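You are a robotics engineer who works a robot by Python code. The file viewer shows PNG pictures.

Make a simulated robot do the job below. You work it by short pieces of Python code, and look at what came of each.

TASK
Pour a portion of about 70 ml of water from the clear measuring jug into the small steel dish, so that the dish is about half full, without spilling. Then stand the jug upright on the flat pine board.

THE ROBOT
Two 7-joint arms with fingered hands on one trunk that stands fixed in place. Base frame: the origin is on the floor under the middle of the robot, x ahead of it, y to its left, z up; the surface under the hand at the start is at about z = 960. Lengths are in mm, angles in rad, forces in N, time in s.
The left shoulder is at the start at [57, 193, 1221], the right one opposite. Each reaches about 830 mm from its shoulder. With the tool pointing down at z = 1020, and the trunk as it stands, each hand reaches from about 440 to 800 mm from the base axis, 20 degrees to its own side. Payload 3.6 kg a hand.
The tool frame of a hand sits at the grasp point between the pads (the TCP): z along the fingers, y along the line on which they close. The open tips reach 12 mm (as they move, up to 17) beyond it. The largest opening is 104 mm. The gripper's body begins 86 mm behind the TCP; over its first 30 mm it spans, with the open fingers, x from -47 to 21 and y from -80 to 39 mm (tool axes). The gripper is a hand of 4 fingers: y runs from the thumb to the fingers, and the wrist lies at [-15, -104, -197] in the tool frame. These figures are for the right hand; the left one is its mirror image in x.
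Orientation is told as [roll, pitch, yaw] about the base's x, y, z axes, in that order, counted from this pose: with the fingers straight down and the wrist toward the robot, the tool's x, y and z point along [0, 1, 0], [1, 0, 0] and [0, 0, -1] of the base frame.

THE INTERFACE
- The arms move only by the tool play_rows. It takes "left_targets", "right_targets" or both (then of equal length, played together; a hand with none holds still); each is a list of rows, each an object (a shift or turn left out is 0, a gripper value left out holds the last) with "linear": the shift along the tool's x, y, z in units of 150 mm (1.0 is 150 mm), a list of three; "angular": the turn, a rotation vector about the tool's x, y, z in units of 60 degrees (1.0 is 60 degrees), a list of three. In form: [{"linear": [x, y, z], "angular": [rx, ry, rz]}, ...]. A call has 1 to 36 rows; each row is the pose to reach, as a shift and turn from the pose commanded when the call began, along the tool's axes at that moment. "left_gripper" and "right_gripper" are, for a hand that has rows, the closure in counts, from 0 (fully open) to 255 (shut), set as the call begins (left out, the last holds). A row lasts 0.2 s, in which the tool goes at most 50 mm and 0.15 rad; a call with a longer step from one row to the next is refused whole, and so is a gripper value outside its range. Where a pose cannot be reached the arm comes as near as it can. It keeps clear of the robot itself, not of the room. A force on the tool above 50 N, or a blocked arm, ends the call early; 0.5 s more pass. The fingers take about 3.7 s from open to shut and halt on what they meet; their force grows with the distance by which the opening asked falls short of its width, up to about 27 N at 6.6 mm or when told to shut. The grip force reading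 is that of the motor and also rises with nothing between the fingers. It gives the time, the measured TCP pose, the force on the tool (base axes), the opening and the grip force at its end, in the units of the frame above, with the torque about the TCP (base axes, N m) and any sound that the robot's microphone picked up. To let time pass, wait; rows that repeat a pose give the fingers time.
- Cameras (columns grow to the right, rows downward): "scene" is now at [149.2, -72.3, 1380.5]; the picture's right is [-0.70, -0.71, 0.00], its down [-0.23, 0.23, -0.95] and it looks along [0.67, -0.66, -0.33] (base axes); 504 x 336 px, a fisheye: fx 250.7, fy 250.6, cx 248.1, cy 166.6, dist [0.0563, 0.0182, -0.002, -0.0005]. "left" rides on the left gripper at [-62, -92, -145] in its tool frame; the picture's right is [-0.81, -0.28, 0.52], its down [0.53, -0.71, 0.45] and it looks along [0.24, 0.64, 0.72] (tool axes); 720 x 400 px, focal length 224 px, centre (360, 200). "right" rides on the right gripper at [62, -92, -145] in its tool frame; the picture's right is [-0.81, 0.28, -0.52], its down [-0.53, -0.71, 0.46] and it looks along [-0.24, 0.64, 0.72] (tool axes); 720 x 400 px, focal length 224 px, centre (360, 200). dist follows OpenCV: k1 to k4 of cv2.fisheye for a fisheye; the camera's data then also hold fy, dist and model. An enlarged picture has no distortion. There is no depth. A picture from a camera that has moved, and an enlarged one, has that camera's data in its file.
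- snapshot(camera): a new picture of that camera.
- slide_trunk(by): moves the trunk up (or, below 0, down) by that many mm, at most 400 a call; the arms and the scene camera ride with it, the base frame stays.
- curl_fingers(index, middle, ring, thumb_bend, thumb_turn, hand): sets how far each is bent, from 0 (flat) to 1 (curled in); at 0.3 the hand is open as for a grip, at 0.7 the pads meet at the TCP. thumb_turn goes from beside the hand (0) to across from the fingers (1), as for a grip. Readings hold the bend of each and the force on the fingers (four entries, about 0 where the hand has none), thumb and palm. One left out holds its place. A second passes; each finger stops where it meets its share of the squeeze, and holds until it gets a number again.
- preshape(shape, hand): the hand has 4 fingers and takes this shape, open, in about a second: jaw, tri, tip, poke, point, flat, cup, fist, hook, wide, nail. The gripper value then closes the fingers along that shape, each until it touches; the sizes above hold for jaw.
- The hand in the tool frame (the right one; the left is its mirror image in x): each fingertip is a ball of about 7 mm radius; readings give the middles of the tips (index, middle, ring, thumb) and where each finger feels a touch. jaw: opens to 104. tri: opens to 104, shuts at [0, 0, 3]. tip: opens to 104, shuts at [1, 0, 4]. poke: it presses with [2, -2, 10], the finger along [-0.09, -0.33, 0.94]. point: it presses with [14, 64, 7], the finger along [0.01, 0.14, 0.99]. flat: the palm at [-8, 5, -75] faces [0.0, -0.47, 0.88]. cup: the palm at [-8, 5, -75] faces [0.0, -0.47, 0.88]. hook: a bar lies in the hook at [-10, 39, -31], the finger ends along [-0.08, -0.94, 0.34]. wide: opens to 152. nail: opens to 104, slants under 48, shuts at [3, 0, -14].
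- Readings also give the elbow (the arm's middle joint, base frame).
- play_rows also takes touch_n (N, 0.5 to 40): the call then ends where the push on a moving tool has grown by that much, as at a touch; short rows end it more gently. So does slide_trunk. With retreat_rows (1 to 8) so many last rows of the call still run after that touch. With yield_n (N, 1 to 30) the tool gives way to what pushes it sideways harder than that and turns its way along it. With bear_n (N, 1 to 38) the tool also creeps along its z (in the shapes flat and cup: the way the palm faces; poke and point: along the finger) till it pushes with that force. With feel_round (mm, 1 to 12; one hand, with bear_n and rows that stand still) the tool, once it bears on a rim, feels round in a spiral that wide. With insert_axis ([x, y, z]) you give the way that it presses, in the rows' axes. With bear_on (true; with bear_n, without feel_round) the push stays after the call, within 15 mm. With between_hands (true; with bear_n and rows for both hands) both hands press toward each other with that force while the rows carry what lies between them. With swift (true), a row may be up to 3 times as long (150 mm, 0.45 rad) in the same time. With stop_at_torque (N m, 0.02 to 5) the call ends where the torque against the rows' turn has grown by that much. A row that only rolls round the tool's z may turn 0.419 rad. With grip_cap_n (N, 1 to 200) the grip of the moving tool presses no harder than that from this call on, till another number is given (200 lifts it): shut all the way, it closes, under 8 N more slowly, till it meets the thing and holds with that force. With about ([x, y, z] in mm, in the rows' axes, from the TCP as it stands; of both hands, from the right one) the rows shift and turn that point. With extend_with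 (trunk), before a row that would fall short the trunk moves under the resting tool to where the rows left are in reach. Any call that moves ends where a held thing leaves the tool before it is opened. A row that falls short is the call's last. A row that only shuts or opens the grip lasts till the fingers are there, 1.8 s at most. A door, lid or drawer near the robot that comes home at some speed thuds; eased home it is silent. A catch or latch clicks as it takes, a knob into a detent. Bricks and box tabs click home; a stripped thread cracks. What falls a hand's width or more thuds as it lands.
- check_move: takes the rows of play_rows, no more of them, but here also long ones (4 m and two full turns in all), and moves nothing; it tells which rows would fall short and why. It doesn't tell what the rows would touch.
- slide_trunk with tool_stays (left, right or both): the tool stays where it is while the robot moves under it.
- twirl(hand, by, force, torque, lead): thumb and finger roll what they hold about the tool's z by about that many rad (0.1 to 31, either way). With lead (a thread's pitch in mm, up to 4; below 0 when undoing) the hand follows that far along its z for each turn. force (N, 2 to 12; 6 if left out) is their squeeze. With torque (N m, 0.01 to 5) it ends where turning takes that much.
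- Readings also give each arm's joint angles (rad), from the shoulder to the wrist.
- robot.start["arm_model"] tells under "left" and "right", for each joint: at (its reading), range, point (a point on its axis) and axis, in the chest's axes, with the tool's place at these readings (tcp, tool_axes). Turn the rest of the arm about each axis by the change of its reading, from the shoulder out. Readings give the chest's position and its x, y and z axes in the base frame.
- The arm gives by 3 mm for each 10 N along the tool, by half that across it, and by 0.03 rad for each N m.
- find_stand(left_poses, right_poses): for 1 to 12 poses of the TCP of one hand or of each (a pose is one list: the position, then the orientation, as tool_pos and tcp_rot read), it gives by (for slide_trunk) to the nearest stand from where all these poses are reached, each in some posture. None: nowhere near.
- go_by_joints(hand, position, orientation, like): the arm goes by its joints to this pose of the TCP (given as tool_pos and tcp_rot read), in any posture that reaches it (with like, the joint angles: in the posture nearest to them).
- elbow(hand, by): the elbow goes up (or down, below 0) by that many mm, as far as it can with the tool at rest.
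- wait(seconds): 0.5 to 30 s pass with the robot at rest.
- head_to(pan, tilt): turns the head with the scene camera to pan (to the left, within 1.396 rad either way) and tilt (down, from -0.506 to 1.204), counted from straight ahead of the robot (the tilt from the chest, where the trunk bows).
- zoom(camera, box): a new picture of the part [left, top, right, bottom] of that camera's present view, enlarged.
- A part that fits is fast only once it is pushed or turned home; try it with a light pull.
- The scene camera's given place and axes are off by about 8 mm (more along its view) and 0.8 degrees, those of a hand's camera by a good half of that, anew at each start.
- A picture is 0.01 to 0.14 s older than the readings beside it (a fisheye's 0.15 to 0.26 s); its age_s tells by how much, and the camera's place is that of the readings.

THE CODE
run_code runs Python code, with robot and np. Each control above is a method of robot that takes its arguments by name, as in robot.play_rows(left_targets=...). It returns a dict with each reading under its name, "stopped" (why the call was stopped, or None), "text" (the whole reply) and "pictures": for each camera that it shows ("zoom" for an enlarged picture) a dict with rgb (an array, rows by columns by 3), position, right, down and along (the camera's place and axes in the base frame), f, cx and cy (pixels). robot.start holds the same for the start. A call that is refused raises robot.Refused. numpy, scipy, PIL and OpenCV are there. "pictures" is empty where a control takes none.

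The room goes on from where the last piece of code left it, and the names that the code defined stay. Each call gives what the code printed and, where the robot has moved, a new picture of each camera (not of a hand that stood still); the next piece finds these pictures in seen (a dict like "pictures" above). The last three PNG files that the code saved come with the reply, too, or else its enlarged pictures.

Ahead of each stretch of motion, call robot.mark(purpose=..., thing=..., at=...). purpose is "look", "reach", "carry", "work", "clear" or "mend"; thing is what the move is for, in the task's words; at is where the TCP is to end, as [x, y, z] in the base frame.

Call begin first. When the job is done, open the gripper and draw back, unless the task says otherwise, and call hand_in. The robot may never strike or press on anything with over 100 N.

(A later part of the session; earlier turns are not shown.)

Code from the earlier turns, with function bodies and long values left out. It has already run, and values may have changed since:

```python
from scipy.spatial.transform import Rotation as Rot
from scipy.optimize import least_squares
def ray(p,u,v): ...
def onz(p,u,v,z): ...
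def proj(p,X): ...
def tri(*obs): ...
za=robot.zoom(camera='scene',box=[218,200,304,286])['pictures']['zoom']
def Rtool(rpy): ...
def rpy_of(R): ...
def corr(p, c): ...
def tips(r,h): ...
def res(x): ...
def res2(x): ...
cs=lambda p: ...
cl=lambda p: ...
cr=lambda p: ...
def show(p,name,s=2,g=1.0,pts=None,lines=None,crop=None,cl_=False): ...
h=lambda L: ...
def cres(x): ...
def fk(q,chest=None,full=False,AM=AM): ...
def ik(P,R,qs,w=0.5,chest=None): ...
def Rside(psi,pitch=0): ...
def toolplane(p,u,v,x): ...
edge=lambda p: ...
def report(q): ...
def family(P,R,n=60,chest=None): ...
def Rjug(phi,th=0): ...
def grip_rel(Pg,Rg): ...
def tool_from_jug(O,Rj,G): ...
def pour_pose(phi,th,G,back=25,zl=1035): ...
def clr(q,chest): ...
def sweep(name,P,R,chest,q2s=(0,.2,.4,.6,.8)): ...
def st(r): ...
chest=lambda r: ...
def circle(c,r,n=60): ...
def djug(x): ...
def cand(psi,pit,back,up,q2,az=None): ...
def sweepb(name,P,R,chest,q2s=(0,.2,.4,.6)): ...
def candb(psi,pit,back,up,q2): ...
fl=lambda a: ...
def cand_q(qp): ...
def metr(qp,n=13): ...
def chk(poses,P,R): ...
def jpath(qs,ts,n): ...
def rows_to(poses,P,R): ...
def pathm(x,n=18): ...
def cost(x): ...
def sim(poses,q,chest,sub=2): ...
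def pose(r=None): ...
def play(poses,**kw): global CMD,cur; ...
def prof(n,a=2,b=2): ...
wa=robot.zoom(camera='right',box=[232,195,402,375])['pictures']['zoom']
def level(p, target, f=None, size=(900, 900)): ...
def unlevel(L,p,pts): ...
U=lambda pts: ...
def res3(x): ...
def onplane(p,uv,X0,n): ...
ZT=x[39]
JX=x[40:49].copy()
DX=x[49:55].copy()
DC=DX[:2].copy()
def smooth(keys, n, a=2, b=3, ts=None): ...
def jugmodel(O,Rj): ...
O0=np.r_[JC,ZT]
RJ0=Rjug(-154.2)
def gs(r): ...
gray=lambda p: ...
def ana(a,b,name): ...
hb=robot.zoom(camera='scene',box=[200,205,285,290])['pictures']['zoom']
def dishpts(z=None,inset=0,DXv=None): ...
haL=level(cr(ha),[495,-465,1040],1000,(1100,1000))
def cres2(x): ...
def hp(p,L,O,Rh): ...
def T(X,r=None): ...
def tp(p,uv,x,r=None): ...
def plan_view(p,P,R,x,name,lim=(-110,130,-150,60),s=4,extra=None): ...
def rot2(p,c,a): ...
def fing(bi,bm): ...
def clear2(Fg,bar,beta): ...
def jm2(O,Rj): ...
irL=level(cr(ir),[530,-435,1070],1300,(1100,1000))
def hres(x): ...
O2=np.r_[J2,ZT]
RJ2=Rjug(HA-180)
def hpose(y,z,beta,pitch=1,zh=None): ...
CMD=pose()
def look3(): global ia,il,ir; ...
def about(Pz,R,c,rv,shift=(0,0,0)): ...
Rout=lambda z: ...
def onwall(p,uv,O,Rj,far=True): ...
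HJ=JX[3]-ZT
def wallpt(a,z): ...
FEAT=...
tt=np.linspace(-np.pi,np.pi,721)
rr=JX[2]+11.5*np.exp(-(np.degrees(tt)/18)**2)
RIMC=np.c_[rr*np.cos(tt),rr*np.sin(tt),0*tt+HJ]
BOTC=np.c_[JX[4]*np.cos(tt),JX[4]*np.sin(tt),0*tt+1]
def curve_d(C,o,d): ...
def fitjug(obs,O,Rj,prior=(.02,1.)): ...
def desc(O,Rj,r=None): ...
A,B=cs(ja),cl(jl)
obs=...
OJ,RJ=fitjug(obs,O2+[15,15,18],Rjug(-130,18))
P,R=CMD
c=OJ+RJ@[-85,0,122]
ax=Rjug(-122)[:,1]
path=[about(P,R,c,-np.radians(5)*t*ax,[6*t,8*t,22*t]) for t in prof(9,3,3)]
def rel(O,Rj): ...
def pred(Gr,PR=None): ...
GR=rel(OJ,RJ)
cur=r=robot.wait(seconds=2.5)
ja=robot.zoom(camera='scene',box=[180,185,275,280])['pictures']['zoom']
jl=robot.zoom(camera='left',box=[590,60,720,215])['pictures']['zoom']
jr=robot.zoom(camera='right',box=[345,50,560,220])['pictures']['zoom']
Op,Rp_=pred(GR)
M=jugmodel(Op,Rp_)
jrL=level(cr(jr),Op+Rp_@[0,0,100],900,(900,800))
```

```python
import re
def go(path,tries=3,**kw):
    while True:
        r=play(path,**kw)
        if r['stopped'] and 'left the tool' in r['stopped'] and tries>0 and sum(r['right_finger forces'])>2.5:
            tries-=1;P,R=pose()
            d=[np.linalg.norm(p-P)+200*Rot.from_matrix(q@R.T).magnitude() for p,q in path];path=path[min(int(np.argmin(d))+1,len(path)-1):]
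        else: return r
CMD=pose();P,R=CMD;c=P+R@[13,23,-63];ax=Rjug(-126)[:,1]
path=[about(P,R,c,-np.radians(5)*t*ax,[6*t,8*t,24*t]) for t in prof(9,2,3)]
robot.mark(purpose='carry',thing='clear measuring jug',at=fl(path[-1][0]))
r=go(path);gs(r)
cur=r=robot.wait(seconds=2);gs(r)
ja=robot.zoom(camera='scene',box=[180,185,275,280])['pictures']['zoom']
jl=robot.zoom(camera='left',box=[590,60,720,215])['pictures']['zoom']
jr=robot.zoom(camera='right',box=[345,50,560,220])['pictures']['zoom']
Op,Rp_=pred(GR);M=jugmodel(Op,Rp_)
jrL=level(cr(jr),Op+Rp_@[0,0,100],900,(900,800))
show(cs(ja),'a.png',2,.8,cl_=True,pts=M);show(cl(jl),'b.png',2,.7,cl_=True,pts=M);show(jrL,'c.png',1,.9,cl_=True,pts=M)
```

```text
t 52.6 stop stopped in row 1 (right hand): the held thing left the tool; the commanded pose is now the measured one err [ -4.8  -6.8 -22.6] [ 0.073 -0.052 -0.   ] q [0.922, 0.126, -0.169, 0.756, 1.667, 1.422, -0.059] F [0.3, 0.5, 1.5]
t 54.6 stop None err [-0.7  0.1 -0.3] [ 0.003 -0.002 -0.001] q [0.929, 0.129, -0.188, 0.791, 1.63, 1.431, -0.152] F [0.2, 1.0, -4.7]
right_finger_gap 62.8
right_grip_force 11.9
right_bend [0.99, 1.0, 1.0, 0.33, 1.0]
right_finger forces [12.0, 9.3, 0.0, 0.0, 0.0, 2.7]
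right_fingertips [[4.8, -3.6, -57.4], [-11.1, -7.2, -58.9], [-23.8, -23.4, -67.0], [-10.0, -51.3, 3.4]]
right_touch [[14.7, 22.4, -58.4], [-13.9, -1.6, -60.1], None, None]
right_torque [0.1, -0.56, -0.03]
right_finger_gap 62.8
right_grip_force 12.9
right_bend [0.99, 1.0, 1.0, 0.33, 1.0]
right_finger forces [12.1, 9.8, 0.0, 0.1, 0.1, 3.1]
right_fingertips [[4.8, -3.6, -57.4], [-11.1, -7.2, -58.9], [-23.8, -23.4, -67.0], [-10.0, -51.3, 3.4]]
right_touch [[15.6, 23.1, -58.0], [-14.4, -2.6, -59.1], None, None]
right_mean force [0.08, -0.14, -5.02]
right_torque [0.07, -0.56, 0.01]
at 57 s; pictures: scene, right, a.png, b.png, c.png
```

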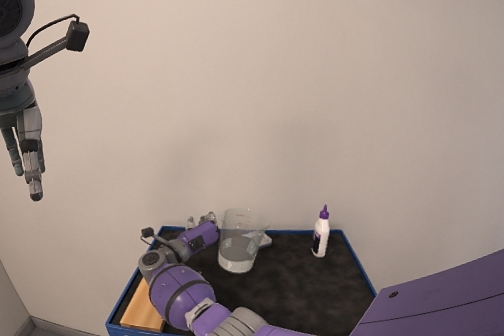

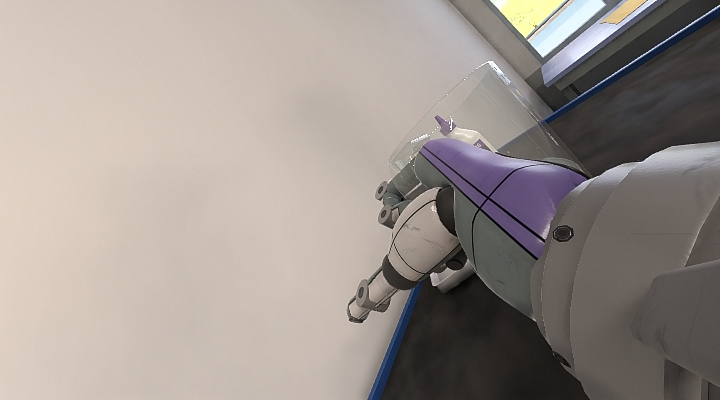

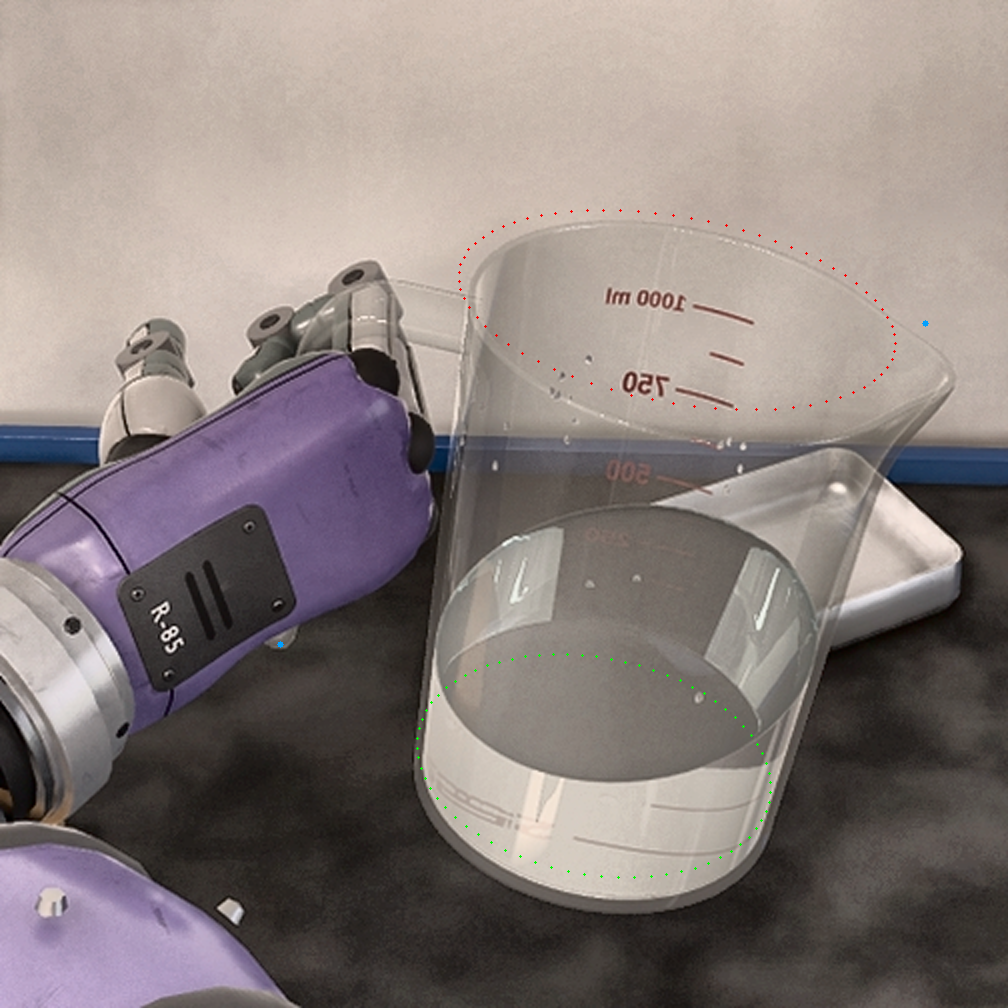

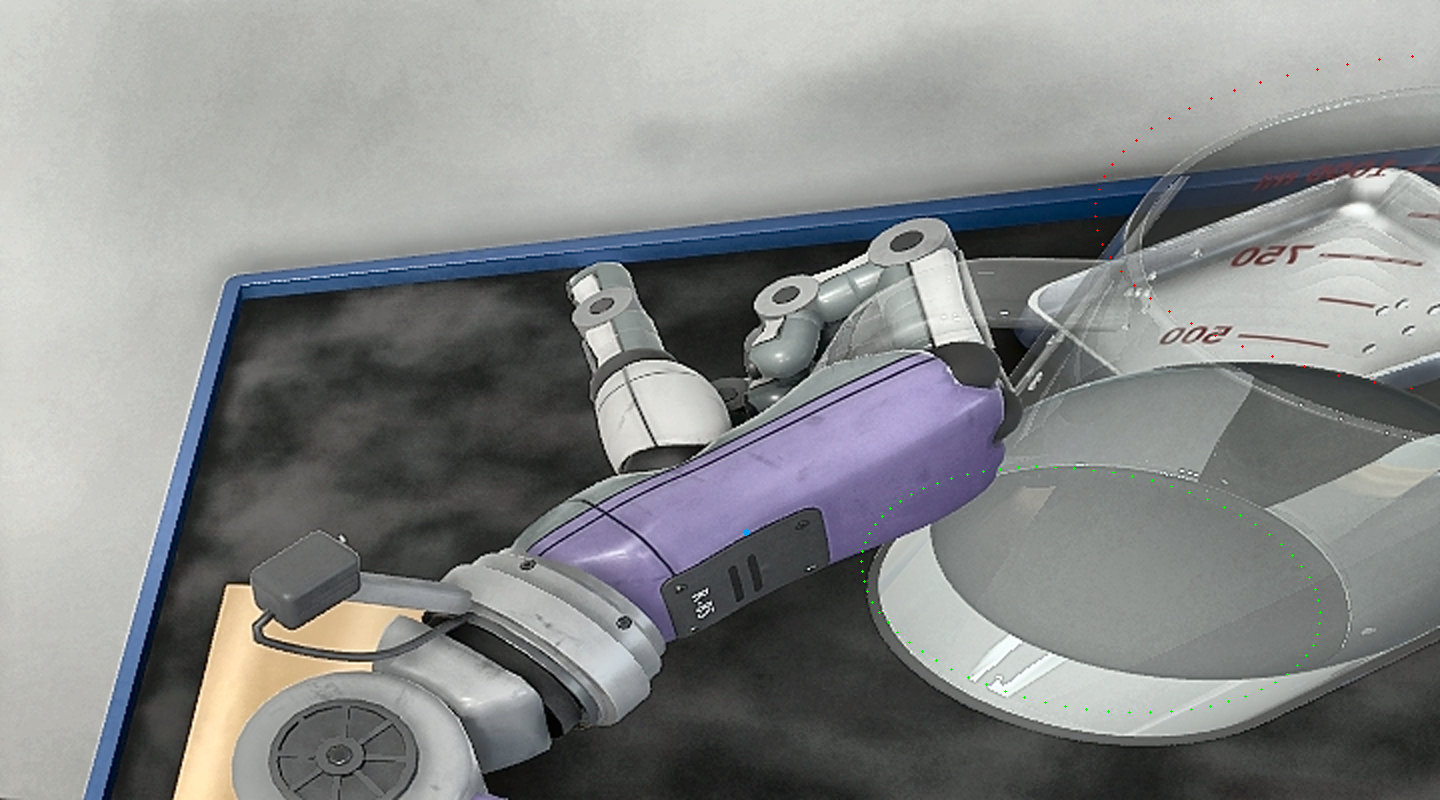

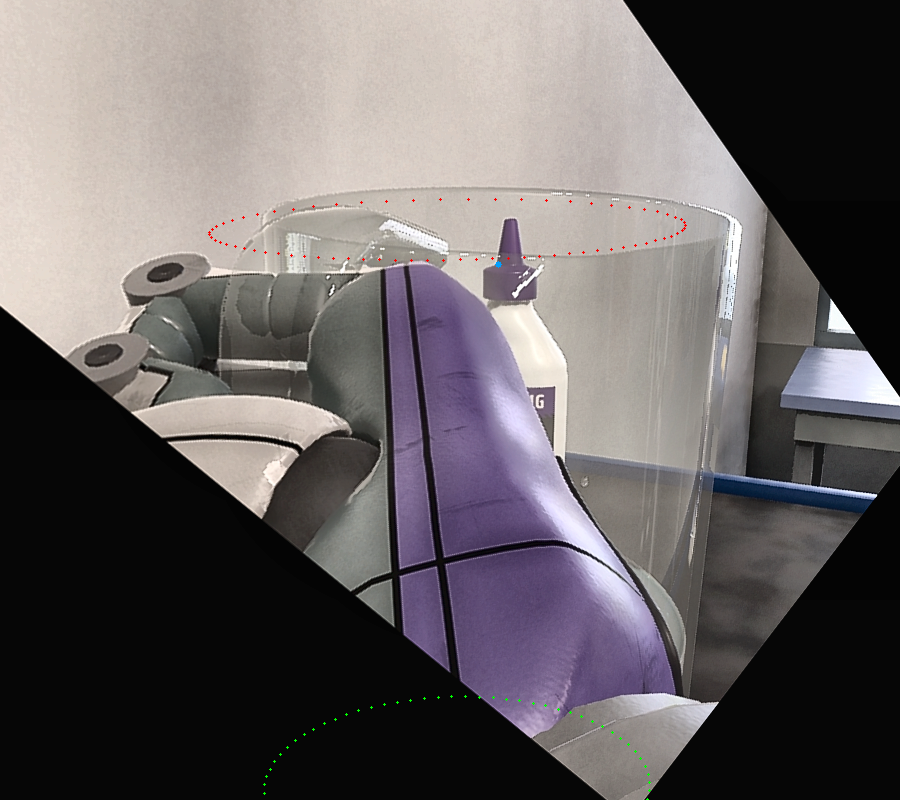

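```python
A,B=cs(ja),cl(jl)
obs=[(A,'rim',h([(468,295),(510,242),(610,222),(700,232),(800,268),(540,385),(680,435),(770,445)])),(A,'bot',h([(420,805),(470,865),(550,901),(630,914),(700,900),(755,865)])),
 (A,'side',h([(452,440),(432,600),(416,750),(858,530),(815,690),(785,790)])),(A,'1000a',h([(693,305)])),(A,'1000b',h([(754,323)])),(A,'750a',h([(675,390)])),(A,'750b',h([(733,405)])),(A,'500a',h([(657,477)])),(A,'lip',h([(954,382)])),
 (B,'750a',h([(1320,255)])),(B,'750b',h([(1423,264)])),(B,'500a',h([(1238,335)])),(B,'500b',h([(1329,346)])),(B,'bot',h([(868,600),(910,668),(1020,722),(1150,745),(1230,735)])),(B,'rim',h([(1140,205),(1250,125),(1400,88),(1190,335),(1340,415)])),
 (jrL,'side',[(728,330),(708,520),(696,660)]),(jrL,'rim',[(264,210),(340,192),(480,187),(640,199),(741,225)])]
OJ,RJ=fitjug(obs,Op,Rp_);GR=rel(OJ,RJ)
CORN=np.array([-85,0,122.])
def with_sag(Gr,ds):
    c=Gr[0]+Gr[1]@CORN;Rn=Gr[1]@Rot.from_euler('y',ds,degrees=True).as_matrix();return c-Rn@CORN,Rn
def tool_for(O,Rj,Gr): R=Rj@Gr[1].T;return O-R@Gr[0],R
def jug_at(phi,th,back,zl,side=0):
    Rj=Rjug(phi,th);L=np.r_[DC-back*Rjug(phi)[:2,0]+side*Rjug(phi)[:2,1],zl];return L-Rj@FEAT['lip'],Rj
# water model
gx,gy,gz=np.meshgrid(np.arange(-72,72,2.)+1,np.arange(-60,60,2.)+1,np.arange(3,HJ,1.5)+.75,indexing='ij')
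Rin=lambda z,a:Rout(z)-1.75+12*np.clip((z-103)/39,0,1)**1.6*np.exp(-(a/18)**2)
m=np.hypot(gx,gy)<Rin(gz,np.degrees(np.arctan2(gy,gx)));VOX=np.c_[gx[m],gy[m],gz[m]];dv=6e-3
print([round((VOX[:,2]<z).sum()*dv) for z in(48,51.6,65.6,93.6,119.6)])
zs_=np.linspace(90,HJ,60);PROF=np.c_[Rin(zs_,0),0*zs_,zs_]
for th in(0,20,40,50,54,56,58,60,62,64,66,68,70):
    Rj=Rjug(0,th);hz=VOX@Rj[2];crest=(PROF@Rj[2]).max();w=VOX[np.argsort(hz)[:int(345/dv)]].mean(0);cm=(345*w+165*np.array([-9,0,64]))/510
    print(th,'cap crest',round((hz<crest).sum()*dv),'cap lip',round((hz<PROF[-1]@Rj[2]).sum()*dv),'lever',round((cm-[-80,0,118])@Rj[0]),'lip over lowest',round(FEAT['lip']@Rj[2]-(BOTC@Rj[2]).min()))
for phi in(-104,-112,-120,-128):
    ps=[tool_for(*jug_at(phi,20,70,1120),GR),tool_for(*jug_at(phi,55,22,1045),GR),tool_for(*jug_at(phi,67,22,1025),with_sag(GR,-27))]
    print(phi,chk(ps,*CMD));print(sim(smooth([CMD]+ps,30,0,0,ts=[0,1/3,2/3,1]),np.array(cur['right_joint angles']),chest(cur))[[9,19,29]])
```

```text
rms 0.76 max 2.0
O [ 505.  -437.9 1002.2] yaw -133.4 tilt 10.9 sideroll -3.8 total tilt 11.5 lowest 993.1 lip [ 444.8 -513.7 1127.7]
  in hand: corner [ 14.1  26.  -60.7] yaw,side,sag [ 0.9 -4.8 25.3]
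[356, 382, 509, 751, 1006]
0 cap crest 1236 cap lip 1236 lever 77 lip over lowest 141
20 cap crest 985 cap lip 985 lever 49 lip over lowest 125
40 cap crest 685 cap lip 685 lever 17 lip over lowest 95
50 cap crest 479 cap lip 479 lever 2 lip over lowest 75
54 cap crest 385 cap lip 385 lever -4 lip over lowest 66
56 cap crest 338 cap lip 338 lever -7 lip over lowest 62
58 cap crest 294 cap lip 294 lever -9 lip over lowest 57
60 cap crest 253 cap lip 253 lever -12 lip over lowest 53
62 cap crest 213 cap lip 213 lever -14 lip over lowest 48
64 cap crest 178 cap lip 177 lever -16 lip over lowest 43
66 cap crest 149 cap lip 143 lever -19 lip over lowest 38
68 cap crest 122 cap lip 113 lever -21 lip over lowest 34
70 cap crest 99 cap lip 85 lever -23 lip over lowest 29
-104 every row is in reach
[[ 0.894  0.148 -0.246  0.967  1.77   1.009 -0.075]
 [ 0.882  0.17   0.093  1.251  2.335  0.972 -0.301]
 [ 1.024  0.149  0.386  1.311  2.814  1.179 -0.368]]
-112 right hand would fall short: row 1 (row 1: the arm is stretched; short by 9.0 mm and 0.017 rad; another posture of the arm reaches the last pose; with extend_with the robot looks for a place from which the rows are in reach)
[[ 1.264  0.053 -0.288  0.238  1.599  1.103  0.291]
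 [ 1.04   0.132  0.112  0.966  2.102  0.987 -0.093]
 [ 1.127  0.105  0.431  1.138  2.584  1.098 -0.219]]
-120 right hand would fall short: row 1, 2 (row 1: the arm is stretched; short by 92.0 mm and 0.175 rad; another posture of the arm reaches the last pose; with extend_with the robot looks for a place from which the rows are in reach)
[[ 1.303  0.057 -0.205  0.191  1.558  1.171  0.218]
 [ 1.307  0.131  0.135  0.446  1.822  1.004  0.255]
 [ 1.257  0.086  0.507  0.901  2.314  1.013 -0.017]]
-128 right hand would fall short: row 1, 2, 3 (row 1: the arm is stretched; short by 127.0 mm and 0.14 rad; another posture of the arm reaches the last pose; with extend_with the robot looks for a place from which the rows are in reach)
[[ 1.266  0.077 -0.215  0.224  1.589  1.33   0.131]
 [ 1.355  0.116 -0.09   0.224  1.692  1.21   0.284]
 [ 1.423  0.186  0.377  0.496  2.167  0.99   0.36 ]]
at 57 s; pictures: scene
```

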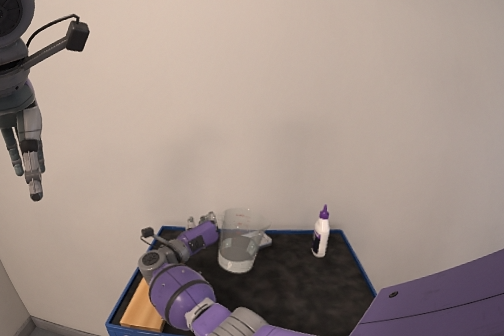

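```python
PHI=-107
def corner_at(phi,back,z,side=0): return np.r_[DC-back*Rjug(phi)[:2,0]+side*Rjug(phi)[:2,1],z]
def tool_c(c,Rj,Gr): return tool_for(c-Rj@CORN,Rj,Gr)
def mj(n): t=np.arange(1,n+1)/n;return t**3*(10-15*t+6*t*t)
def sj(n): t=np.arange(1,n+1)/n;return .5-.5*np.cos(np.pi*t)
CMD=pose()
c0=OJ+RJ@CORN;c1=corner_at(PHI,128,1162);e0=Rot.from_matrix(RJ).as_euler('ZXY',degrees=True);e1=np.array([PHI,0,45])
JP=[(c0+t*(c1-c0)+[0,0,6*np.sin(np.pi*t)],Rot.from_euler('ZXY',e0+t*(e1-e0),degrees=True).as_matrix()) for t in sj(16)]
path=[tool_c(c,Rj,GR) for c,Rj in JP]
BODY=np.array([wallpt(a,z) for a in range(-90,91,10) for z in range(0,143,8)])
print([(round((c+(BODY-CORN)@Rj.T)[:,2].min()),round(np.linalg.norm((c+(BODY-CORN)@Rj.T)[:,None]-dishpts(),axis=2).min())) for c,Rj in JP])
print(chk(path,*CMD))
def boxfor(p,X,m=6):
    uv=proj(p,X);a=uv.min(0)-m;b=uv.max(0)+m;H,W=p['rgb'].shape[:2];return [int(max(a[0],0)),int(max(a[1],0)),int(min(b[0],W)),int(min(b[1],H))]
def lookp(draw=True):
    global ja,jl,jr,Op,Rp_
    Op,Rp_=pred(GR);M=jugmodel(Op,Rp_)+[dishpts()];X=np.r_[M[0],M[1],M[2][:1],M[3]]
    sn={k:robot.snapshot(camera=k)['pictures'][k] for k in('scene','left','right')}
    ja=robot.zoom(camera='scene',box=boxfor(cs(sn['scene']),X))['pictures']['zoom']
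    jl=robot.zoom(camera='left',box=boxfor(cl(sn['left']),X))['pictures']['zoom']
    jr=robot.zoom(camera='right',box=boxfor(cr(sn['right']),np.r_[M[0],M[3]],12))['pictures']['zoom']
    M=M if draw else None
    show(cs(ja),'a.png',2,.8,cl_=True,pts=M);show(cl(jl),'b.png',2,.7,cl_=True,pts=M);show(cr(jr),'c.png',2,.8,cl_=True,pts=M)
if chk(path,*CMD).startswith('every'):
    robot.mark(purpose='carry',thing='clear measuring jug',at=fl(path[-1][0]))
    r=go(path);gs(r)
    cur=r=robot.wait(seconds=1.5);gs(r)
    lookp()
```

```text
[(992, 47), (991, 45), (991, 42), (990, 39), (988, 35), (987, 34), (986, 34), (985, 35), (983, 37), (982, 40), (981, 41), (981, 43), (980, 44), (980, 44), (980, 45), (980, 45)]
every row is in reach
t 60.2 stop None err [-0.6 -0.9  0.3] [-0.003  0.002 -0.004] q [0.915, 0.222, -0.033, 1.101, 2.166, 0.977, -0.164] F [0.0, -0.8, -4.4]
right_finger_gap 62.8
right_grip_force 5.0
right_bend [0.99, 1.0, 1.0, 0.35, 1.0]
right_finger forces [6.5, 2.4, 0.1, 0.0, 0.0, 1.3]
right_fingertips [[6.3, -3.8, -57.1], [-9.5, -6.1, -59.4], [-23.8, -23.4, -67.0], [-17.2, -51.0, 1.4]]
right_touch [[16.8, 22.5, -57.8], [-12.6, -2.1, -59.6], None, None]
right_torque [0.07, -0.36, -0.02]
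right_finger_gap 61.2
right_grip_force 5.2
right_bend [0.99, 1.0, 1.0, 0.35, 1.0]
right_finger forces [7.6, 2.8, 0.3, 0.0, 0.0, 0.9]
right_fingertips [[6.5, -6.5, -57.4], [-11.5, -7.0, -58.0], [-23.8, -23.4, -67.0], [-18.3, -51.5, 0.9]]
right_touch [[15.1, 20.5, -58.4], [-13.0, -1.7, -58.6], [-25.5, -3.7, -49.9], None]
right_mean force [0.05, 0.0, -4.98]
right_torque [0.1, -0.36, -0.02]
at 62 s; pictures: scene, right, a.png, b.png, c.png
```

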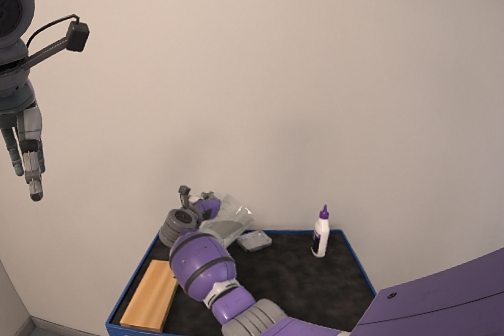

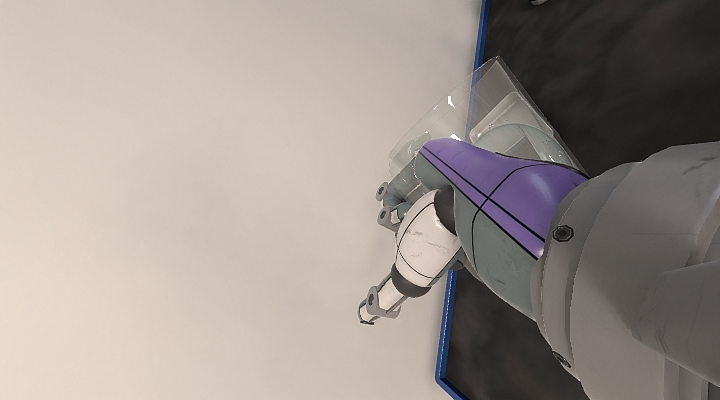

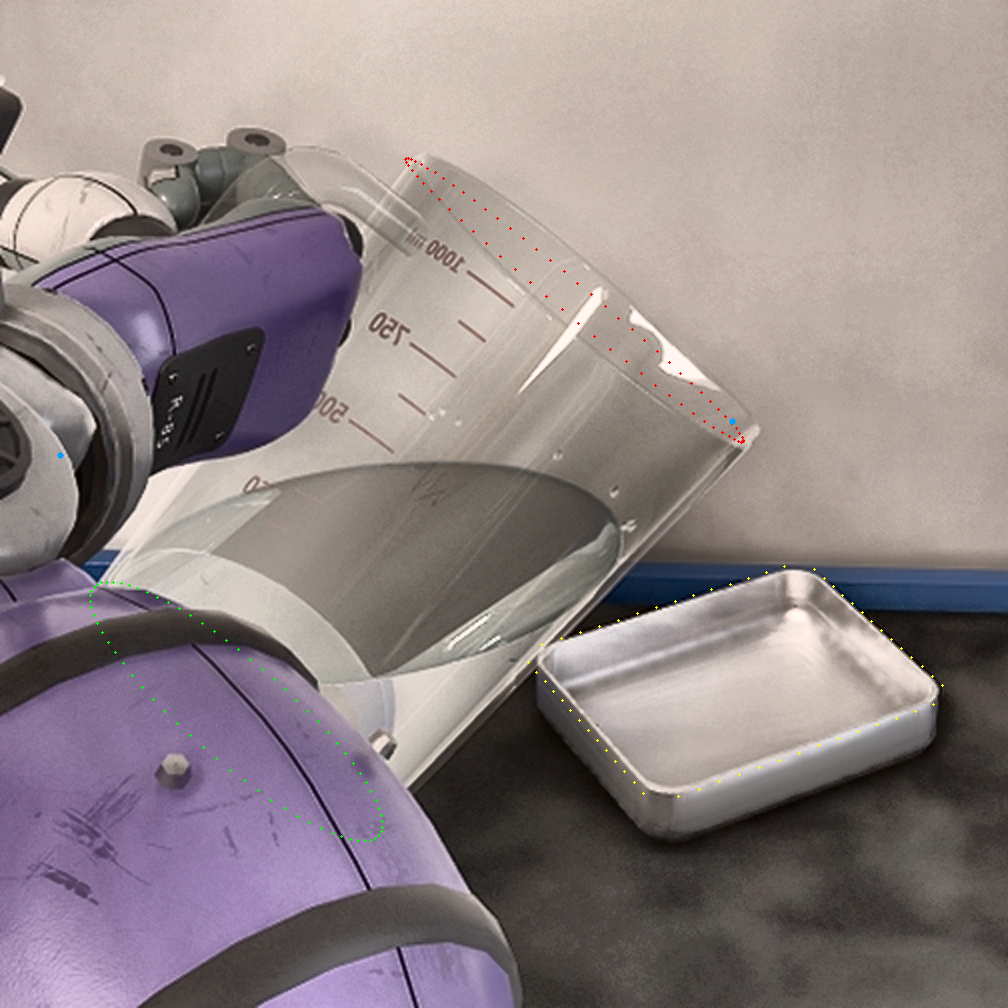

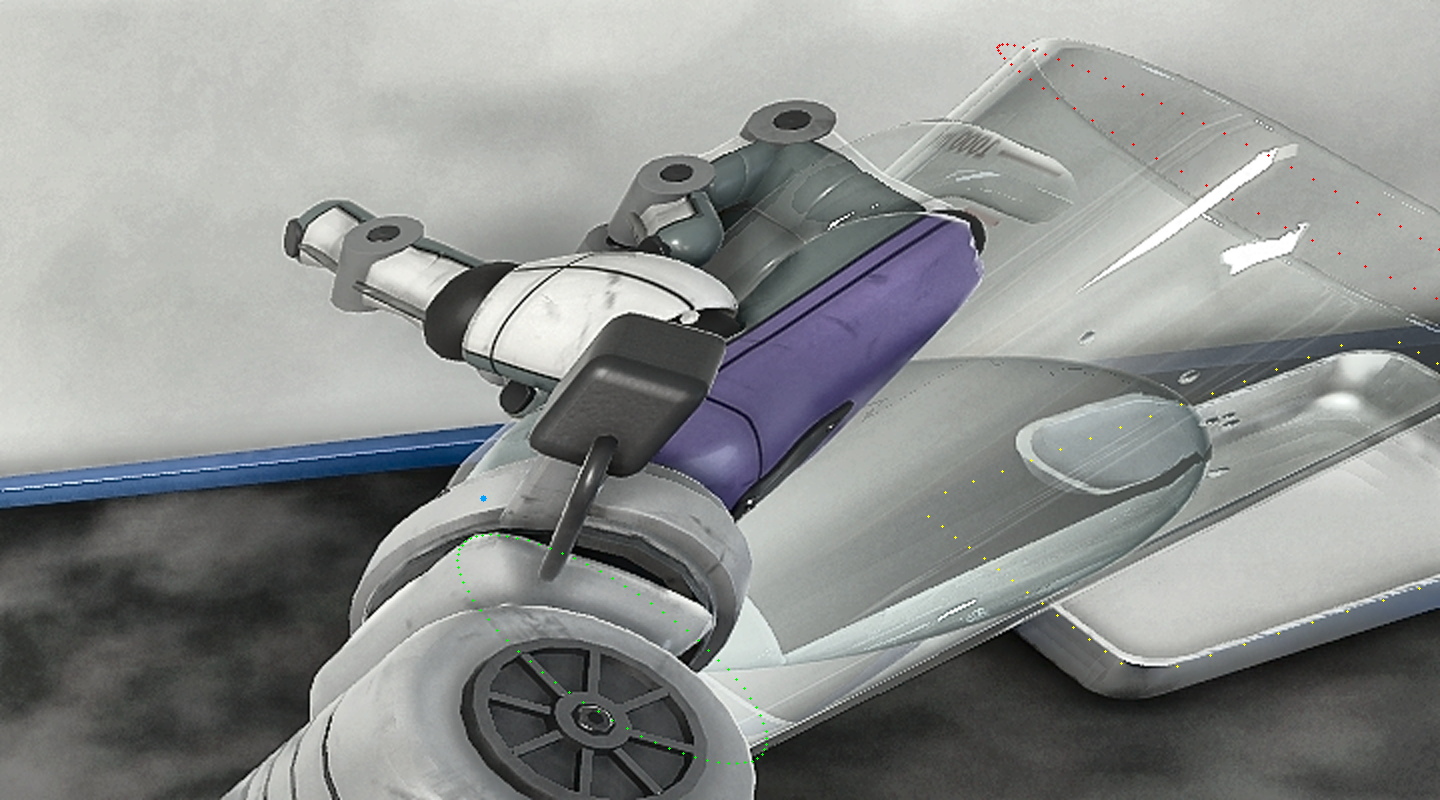

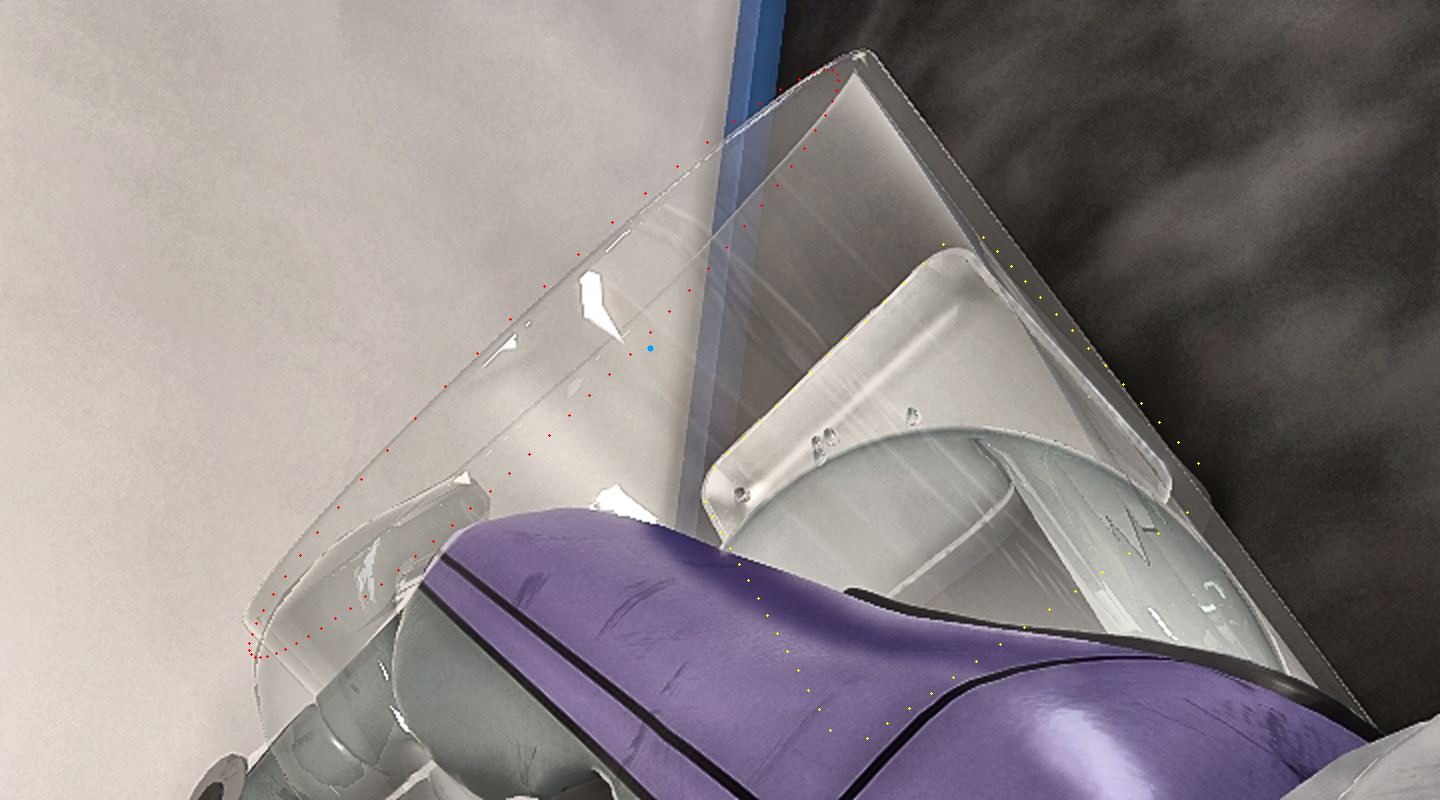

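```python
A,B,C=cs(ja),cl(jl),cr(jr);EMPTY=ja
obs=[(A,'rim',h([(420,155),(490,190),(570,248),(680,347),(500,280),(640,386),(752,444)])),(A,'side',h([(385,192),(125,548),(660,545),(560,647),(440,767)])),
 (A,'1000a',h([(467,269)])),(A,'1000b',h([(514,306)])),(A,'750a',h([(411,343)])),(A,'750b',h([(457,378)])),(A,'500a',h([(348,419)])),(A,'500b',h([(393,452)])),
 (B,'rim',h([(1040,38),(1150,65),(1280,126),(1420,210),(1100,148),(1210,222),(1400,322)])),(B,'side',h([(975,90),(890,163),(1400,425),(1100,579),(800,729)])),
 (C,'rim',h([(868,48),(730,130),(600,243),(480,358),(330,512),(244,622)])),(C,'side',h([(960,168),(1100,355),(1340,673)]))]
OJ,RJ=fitjug(obs,Op,Rp_);GR=rel(OJ,RJ)
def indish(X): a=np.array([np.cos(DX[2]),np.sin(DX[2])]);d=np.array(X)[:2]-DC;return np.array([-d@a,d@[a[1],-a[0]],X[2]]).round(1)
print('lip in dish (fwd,left,z)',indish(OJ+RJ@FEAT['lip']),'corner',indish(OJ+RJ@CORN))
def waterz(p,L,O,Rj):
    out=[]
    for uv in L:
        o,d=ray(p,*uv);t0=(O-o)@d;ts=np.arange(t0-200,t0+150,.1);W=o+ts[:,None]*d;Xs=(W-O)@Rj
        e=np.hypot(Xs[:,0],Xs[:,1])-Rin(Xs[:,2],np.degrees(np.arctan2(Xs[:,1],Xs[:,0])));i=np.where(e<0)[0]
        out.append(W[i[-1],2])
    out=np.array(out);hz=VOX@Rj[2]+O[2];print('water z',out.round(1),'vol',round((hz<out.mean()).sum()*dv),'lip above water',round((O+Rj@PROF[-1])[2]-out.mean(),1));return out.mean()
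waterz(A,h([(300,473),(420,462),(520,472),(590,500)]),OJ,RJ);waterz(B,h([(1000,357),(1130,375)]),OJ,RJ);waterz(C,h([(800,470),(960,427),(1100,462)]),OJ,RJ)
rimw=OJ+RIMC@RJ.T;print('lowest rim azimuth',np.degrees(tt[np.argmin(rimw[:,2])]))
```

```text
rms 0.68 max 1.8
O [ 617.9 -438.2 1014.8] yaw -110.3 tilt 42.6 sideroll 2.7 total tilt 42.7 lowest 981.3 lip [ 564.2 -576.3 1070.9]
  in hand: corner [ 13.4  23.9 -64.6] yaw,side,sag [-1.1 -1.2 23. ]
lip in dish (fwd,left,z) [  -1.8   -7.1 1070.9] corner [-129.7    3.2 1162. ]
water z [1050.2 1049.3 1048.9 1048.9] vol 359 lip above water 23.4
water z [1048.6 1049.3] vol 354 lip above water 23.8
water z [1051.1 1049.4 1047.2] vol 358 lip above water 23.5
lowest rim azimuth -0.9999999999999887
at 62 s; pictures: none, as the robot has not moved
```

```python
FW=np.array([-np.cos(DX[2]),-np.sin(DX[2]),0]);LF=np.array([-FW[1],FW[0],0])
def dishpt(f,l,z): return np.r_[DC,z]+f*FW+l*LF
def tilt_axis(Rj): a=np.cross([0,0,1],Rj[:,2]);return a/np.linalg.norm(a)
def tilt_path(dth,lip_to,ts):
    L=OJ+RJ@FEAT['lip'];ax=tilt_axis(RJ);P,R=CMD
    return [about(P,R,L,np.radians(dth)*t*ax,t*(lip_to-L)) for t in ts]
CMD=pose()
path=tilt_path(10.4,dishpt(-13,0,1043),sj(9));print(chk(path,*CMD));desc(*pred(GR,path[-1]))
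robot.mark(purpose='work',thing='water from the clear measuring jug into the small steel dish',at=fl(path[-1][0]))
r=go(path);gs(r)
cur=r=robot.wait(seconds=1);gs(r)
lookp()
```

```text
every row is in reach
O [ 630.5 -421.9 1014.5] yaw -110.8 tilt 53.0 sideroll 3.1 total tilt 53.1 lowest 974.8 lip [ 573.7 -567.2 1043. ]
  in hand: corner [  9.3  32.5 -60.2] yaw,side,sag [-1.4 -0.5 33.4]
t 64.2 stop None err [-0.3 -0.9 -0.7] [0.001 0.    0.002] q [0.937, 0.218, 0.019, 1.117, 2.292, 0.983, -0.141] F [-0.6, -0.3, -5.9]
right_finger_gap 60.4
right_grip_force 3.4
right_bend [0.99, 1.0, 1.0, 0.36, 1.0]
right_finger forces [5.3, 0.6, 0.0, 0.0, 0.0, 1.3]
right_fingertips [[6.1, -7.0, -56.2], [-11.5, -7.0, -58.0], [-23.8, -23.4, -67.0], [-20.6, -50.1, 0.1]]
right_touch [[13.8, 21.5, -57.4], [-13.2, -0.7, -59.3], None, None]
right_torque [0.02, -0.33, 0.03]
right_finger_gap 62.4
right_grip_force 3.1
right_bend [0.98, 1.0, 1.0, 0.36, 1.0]
right_finger forces [5.0, 0.3, 0.0, 0.0, 0.0, 0.7]
right_fingertips [[7.7, -2.8, -55.0], [-10.1, -7.6, -60.1], [-23.8, -23.4, -67.0], [-20.6, -50.1, 0.1]]
right_touch [[14.7, 23.0, -58.6], None, None, None]
right_mean force [-0.17, -0.13, -4.95]
right_torque [0.02, -0.38, -0.01]
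at 69 s; pictures: scene, right, a.png, b.png, c.png
```

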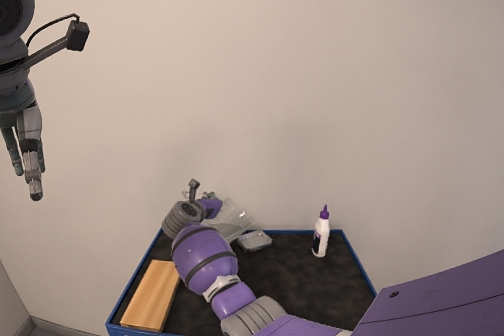

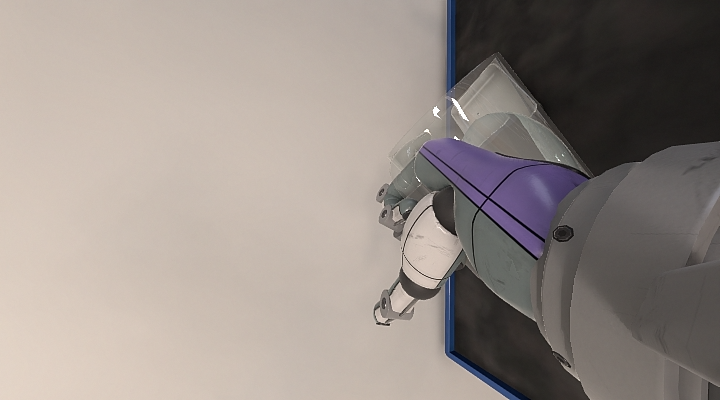

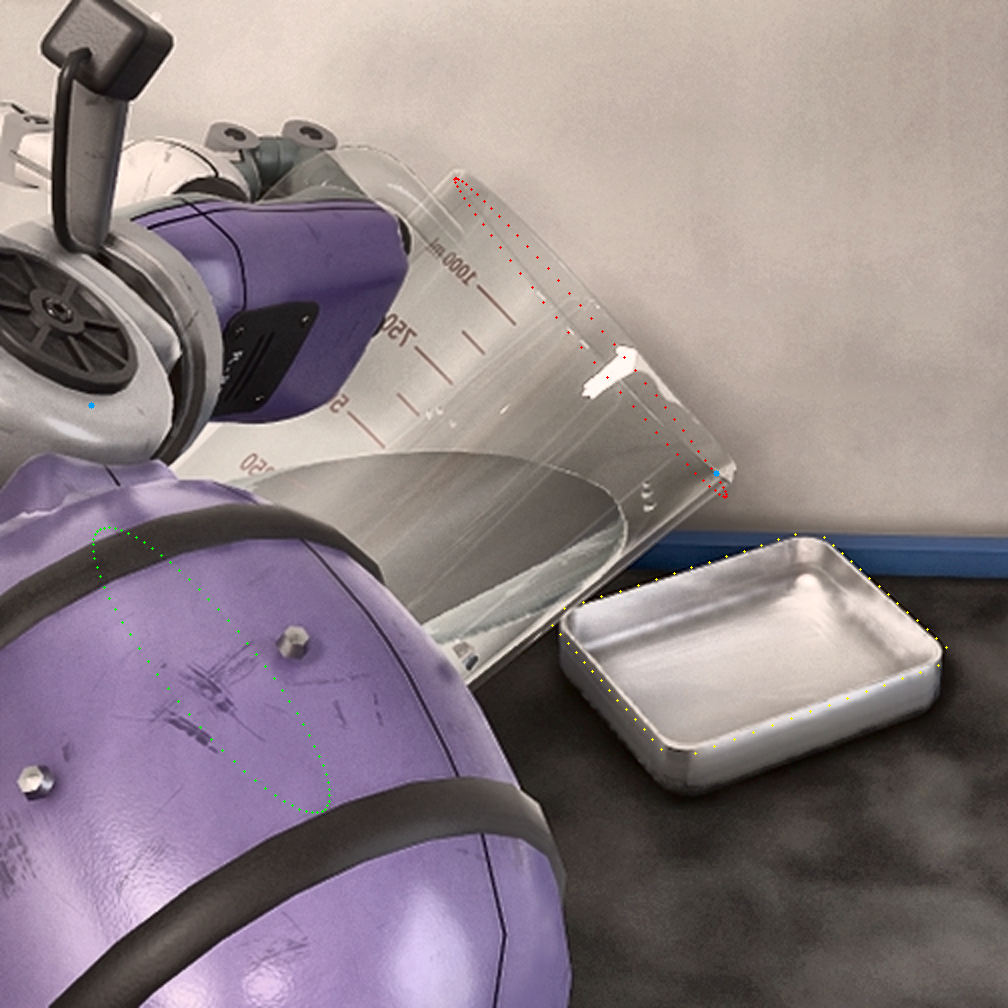

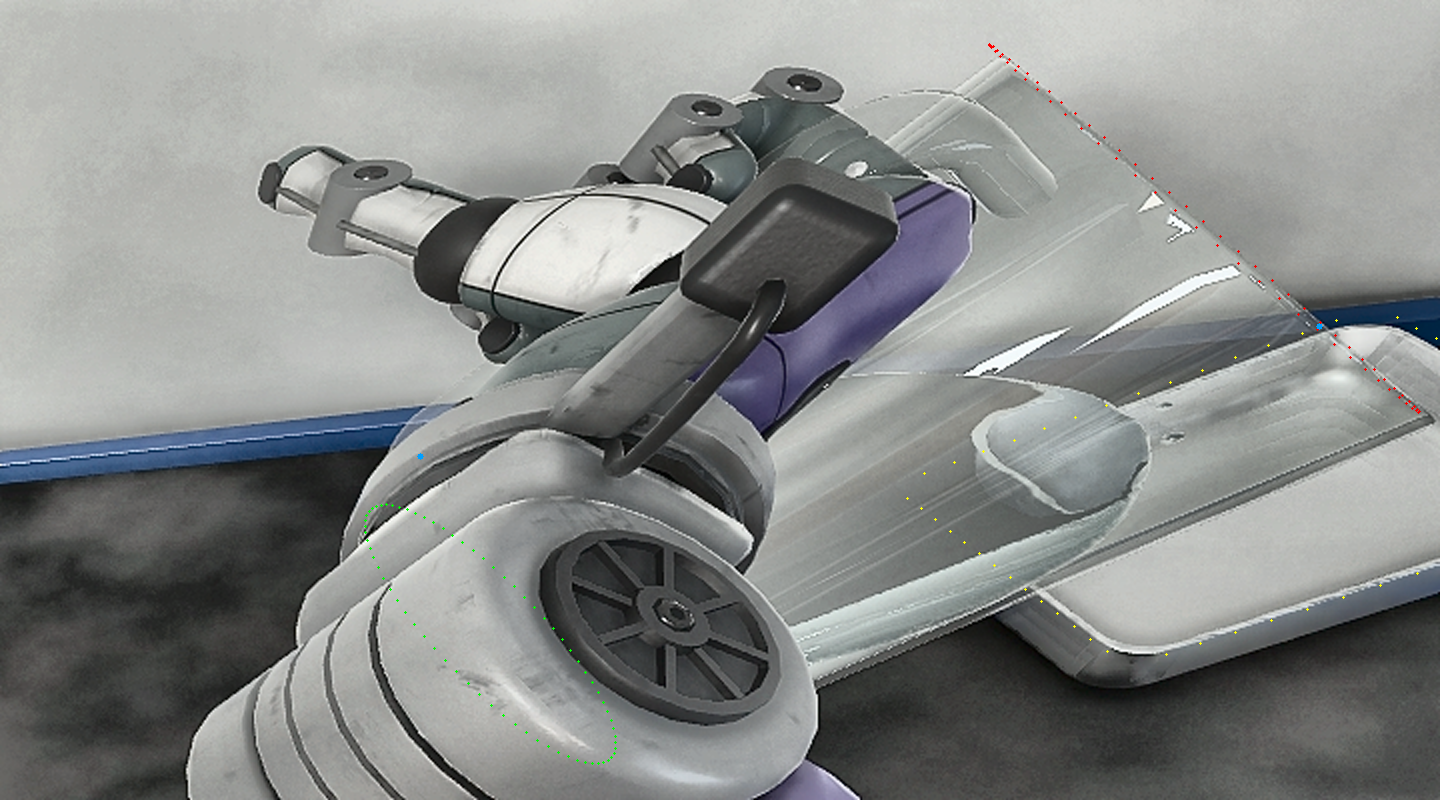

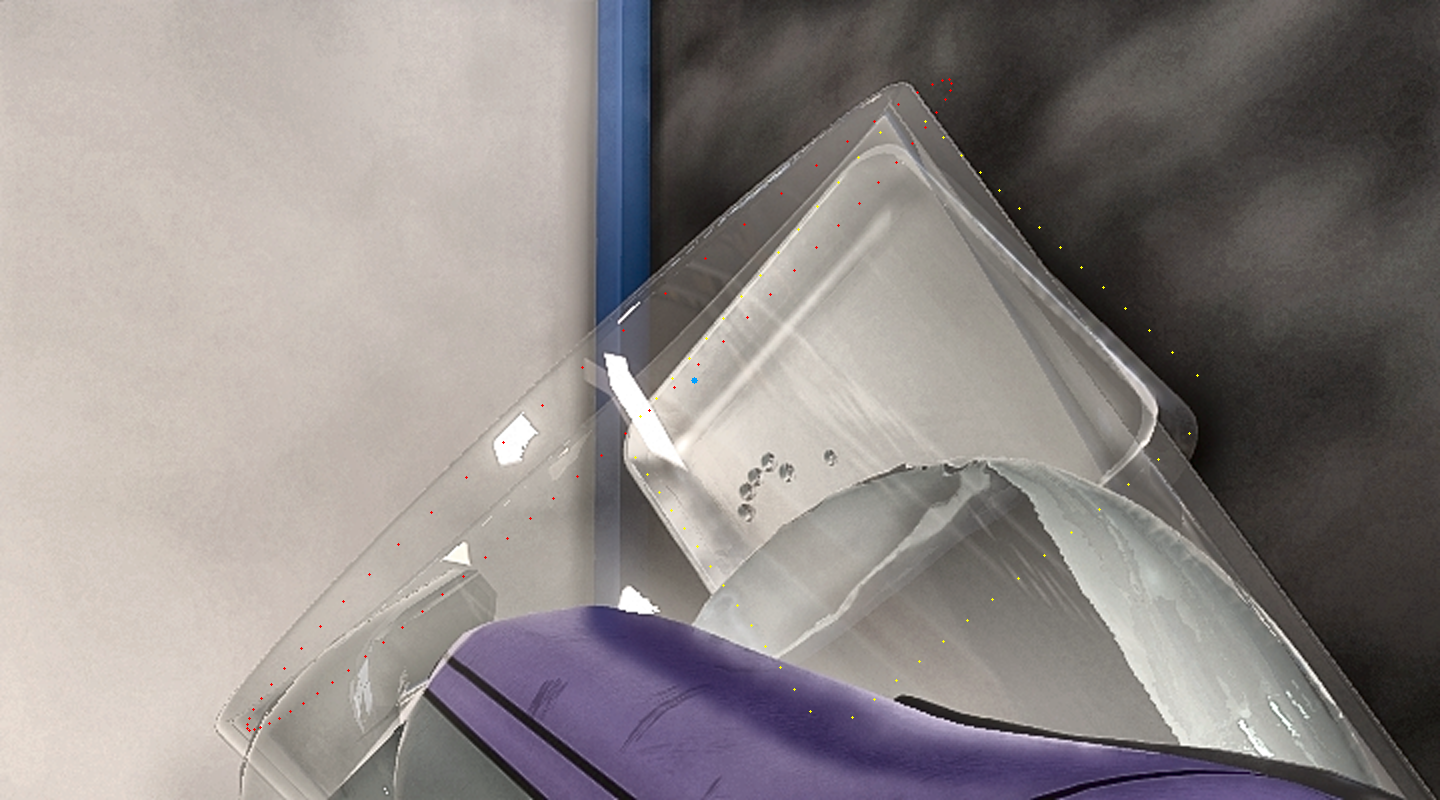

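```python
A,B,C=cs(ja),cl(jl),cr(jr)
obs=[(A,'rim',h([(461,169),(530,230),(620,325),(700,420),(735,472),(570,335)])),(A,'side',h([(437,190),(190,447),(660,541),(560,617),(490,670)])),
 (A,'1000a',h([(478,284)])),(A,'1000b',h([(516,325)])),(A,'750a',h([(415,346)])),(A,'750b',h([(453,385)])),(A,'500a',h([(346,409)])),(A,'500b',h([(385,448)])),
 (B,'rim',h([(1100,137),(1260,277),(1400,393)])),(B,'side',h([(975,76),(900,129),(1400,436),(1100,562),(850,672)])),
 (C,'rim',h([(905,82),(780,160),(640,282),(500,416),(340,577),(216,724)])),(C,'side',h([(980,180),(1050,272),(1340,662)]))]
OJ,RJ=fitjug(obs,Op,Rp_);GR=rel(OJ,RJ)
print('lip in dish (fwd,left,z)',indish(OJ+RJ@FEAT['lip']),'corner',indish(OJ+RJ@CORN))
waterz(A,h([(300,463),(430,451),(540,462),(600,486)]),OJ,RJ);waterz(B,h([(900,375),(1080,391)]),OJ,RJ);waterz(C,h([(800,513),(960,460),(1100,483)]),OJ,RJ)
rimw=OJ+RIMC@RJ.T;print('lowest rim azimuth',np.degrees(tt[np.argmin(rimw[:,2])]))
```

```text
rms 1.63 max 4.4
O [ 630.  -425.9 1014.4] yaw -110.5 tilt 51.5 sideroll 4.8 total tilt 51.7 lowest 975.5 lip [ 573.  -570.2 1047. ]
  in hand: corner [ 14.7  22.4 -67.5] yaw,side,sag [-0.1  0.2 21.4]
lip in dish (fwd,left,z) [  -9.9    0.  1047. ] corner [-122.7    4.3 1156.4]
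water z [1042.8 1041.8 1040.8 1039.9] vol 345 lip above water 7.6
water z [1035.4 1037.5] vol 288 lip above water 12.5
water z [1037.5 1036.7 1036.1] vol 292 lip above water 12.1
lowest rim azimuth -1.5000000000000084
at 69 s; pictures: none, as the robot has not moved
```

```python
PIV=np.array([12,21,-58.])
def roll_path(dth,shift,ts,start=None):
    P,R=start or CMD;return [about(P,R,P+R@PIV,np.radians(dth)*t*AX,t*np.array(shift,float)) for t in ts]
AX=tilt_axis(RJ);print(AX)
path=roll_path(14,5*FW,prof(12,2,3));print(chk(path,*CMD),chk(roll_path(34,5*FW,[.5,1]),*CMD))
BS=[205,190,280,262]
def look2(draw=False):
    global ja,jr,Op,Rp_
    Op,Rp_=pred(GR);M=jugmodel(OJ,RJ) if draw else None
    a=robot.zoom(camera='scene',box=BS);ja=a['pictures']['zoom']
    b=robot.zoom(camera='right',box=[350,15,590,185]);jr=b['pictures']['zoom']
    show(cs(ja),'a.png',2,.8,cl_=True,pts=M);show(cr(jr),'c.png',2,.8,cl_=True,pts=M)
robot.mark(purpose='work',thing='water from the clear measuring jug into the small steel dish',at=fl(path[-1][0]))
r=go(path);gs(r)
cur=r=robot.wait(seconds=1);gs(r)
look2()
```

```text
[ 0.911 -0.412  0.   ]
every row is in reach every row is in reach
t 75.4 stop None err [ 1.3 -0.7 -0.8] [-0.001 -0.002  0.002] q [0.958, 0.19, 0.124, 1.169, 2.442, 0.995, -0.147] F [0.1, 0.8, -4.8]
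right_finger_gap 64.6
right_grip_force 2.4
right_bend [1.0, 1.0, 1.0, 0.35, 1.0]
right_finger forces [3.5, 0.0, 0.8, 0.0, 0.1, 2.0]
right_fingertips [[6.1, -5.1, -58.5], [-10.2, -7.5, -56.7], [-23.8, -23.4, -67.0], [-32.3, -47.2, -3.1]]
right_touch [[14.1, 18.9, -57.1], None, [-26.8, 5.9, -57.0], None]
right_torque [0.0, -0.3, -0.01]
right_finger_gap 59.9
right_grip_force 4.2
right_bend [0.97, 1.0, 1.0, 0.35, 1.0]
right_finger forces [4.1, 0.1, 1.4, 0.0, 0.0, 1.3]
right_fingertips [[4.0, -5.1, -54.0], [-10.2, -7.5, -56.7], [-23.8, -23.4, -67.0], [-32.3, -47.2, -3.1]]
right_touch [[17.4, 23.8, -56.7], None, [-25.9, 5.7, -56.9], None]
right_mean force [0.09, -0.37, -4.69]
right_torque [0.0, -0.29, 0.01]
at 78 s; pictures: scene, right, a.png, c.png
```

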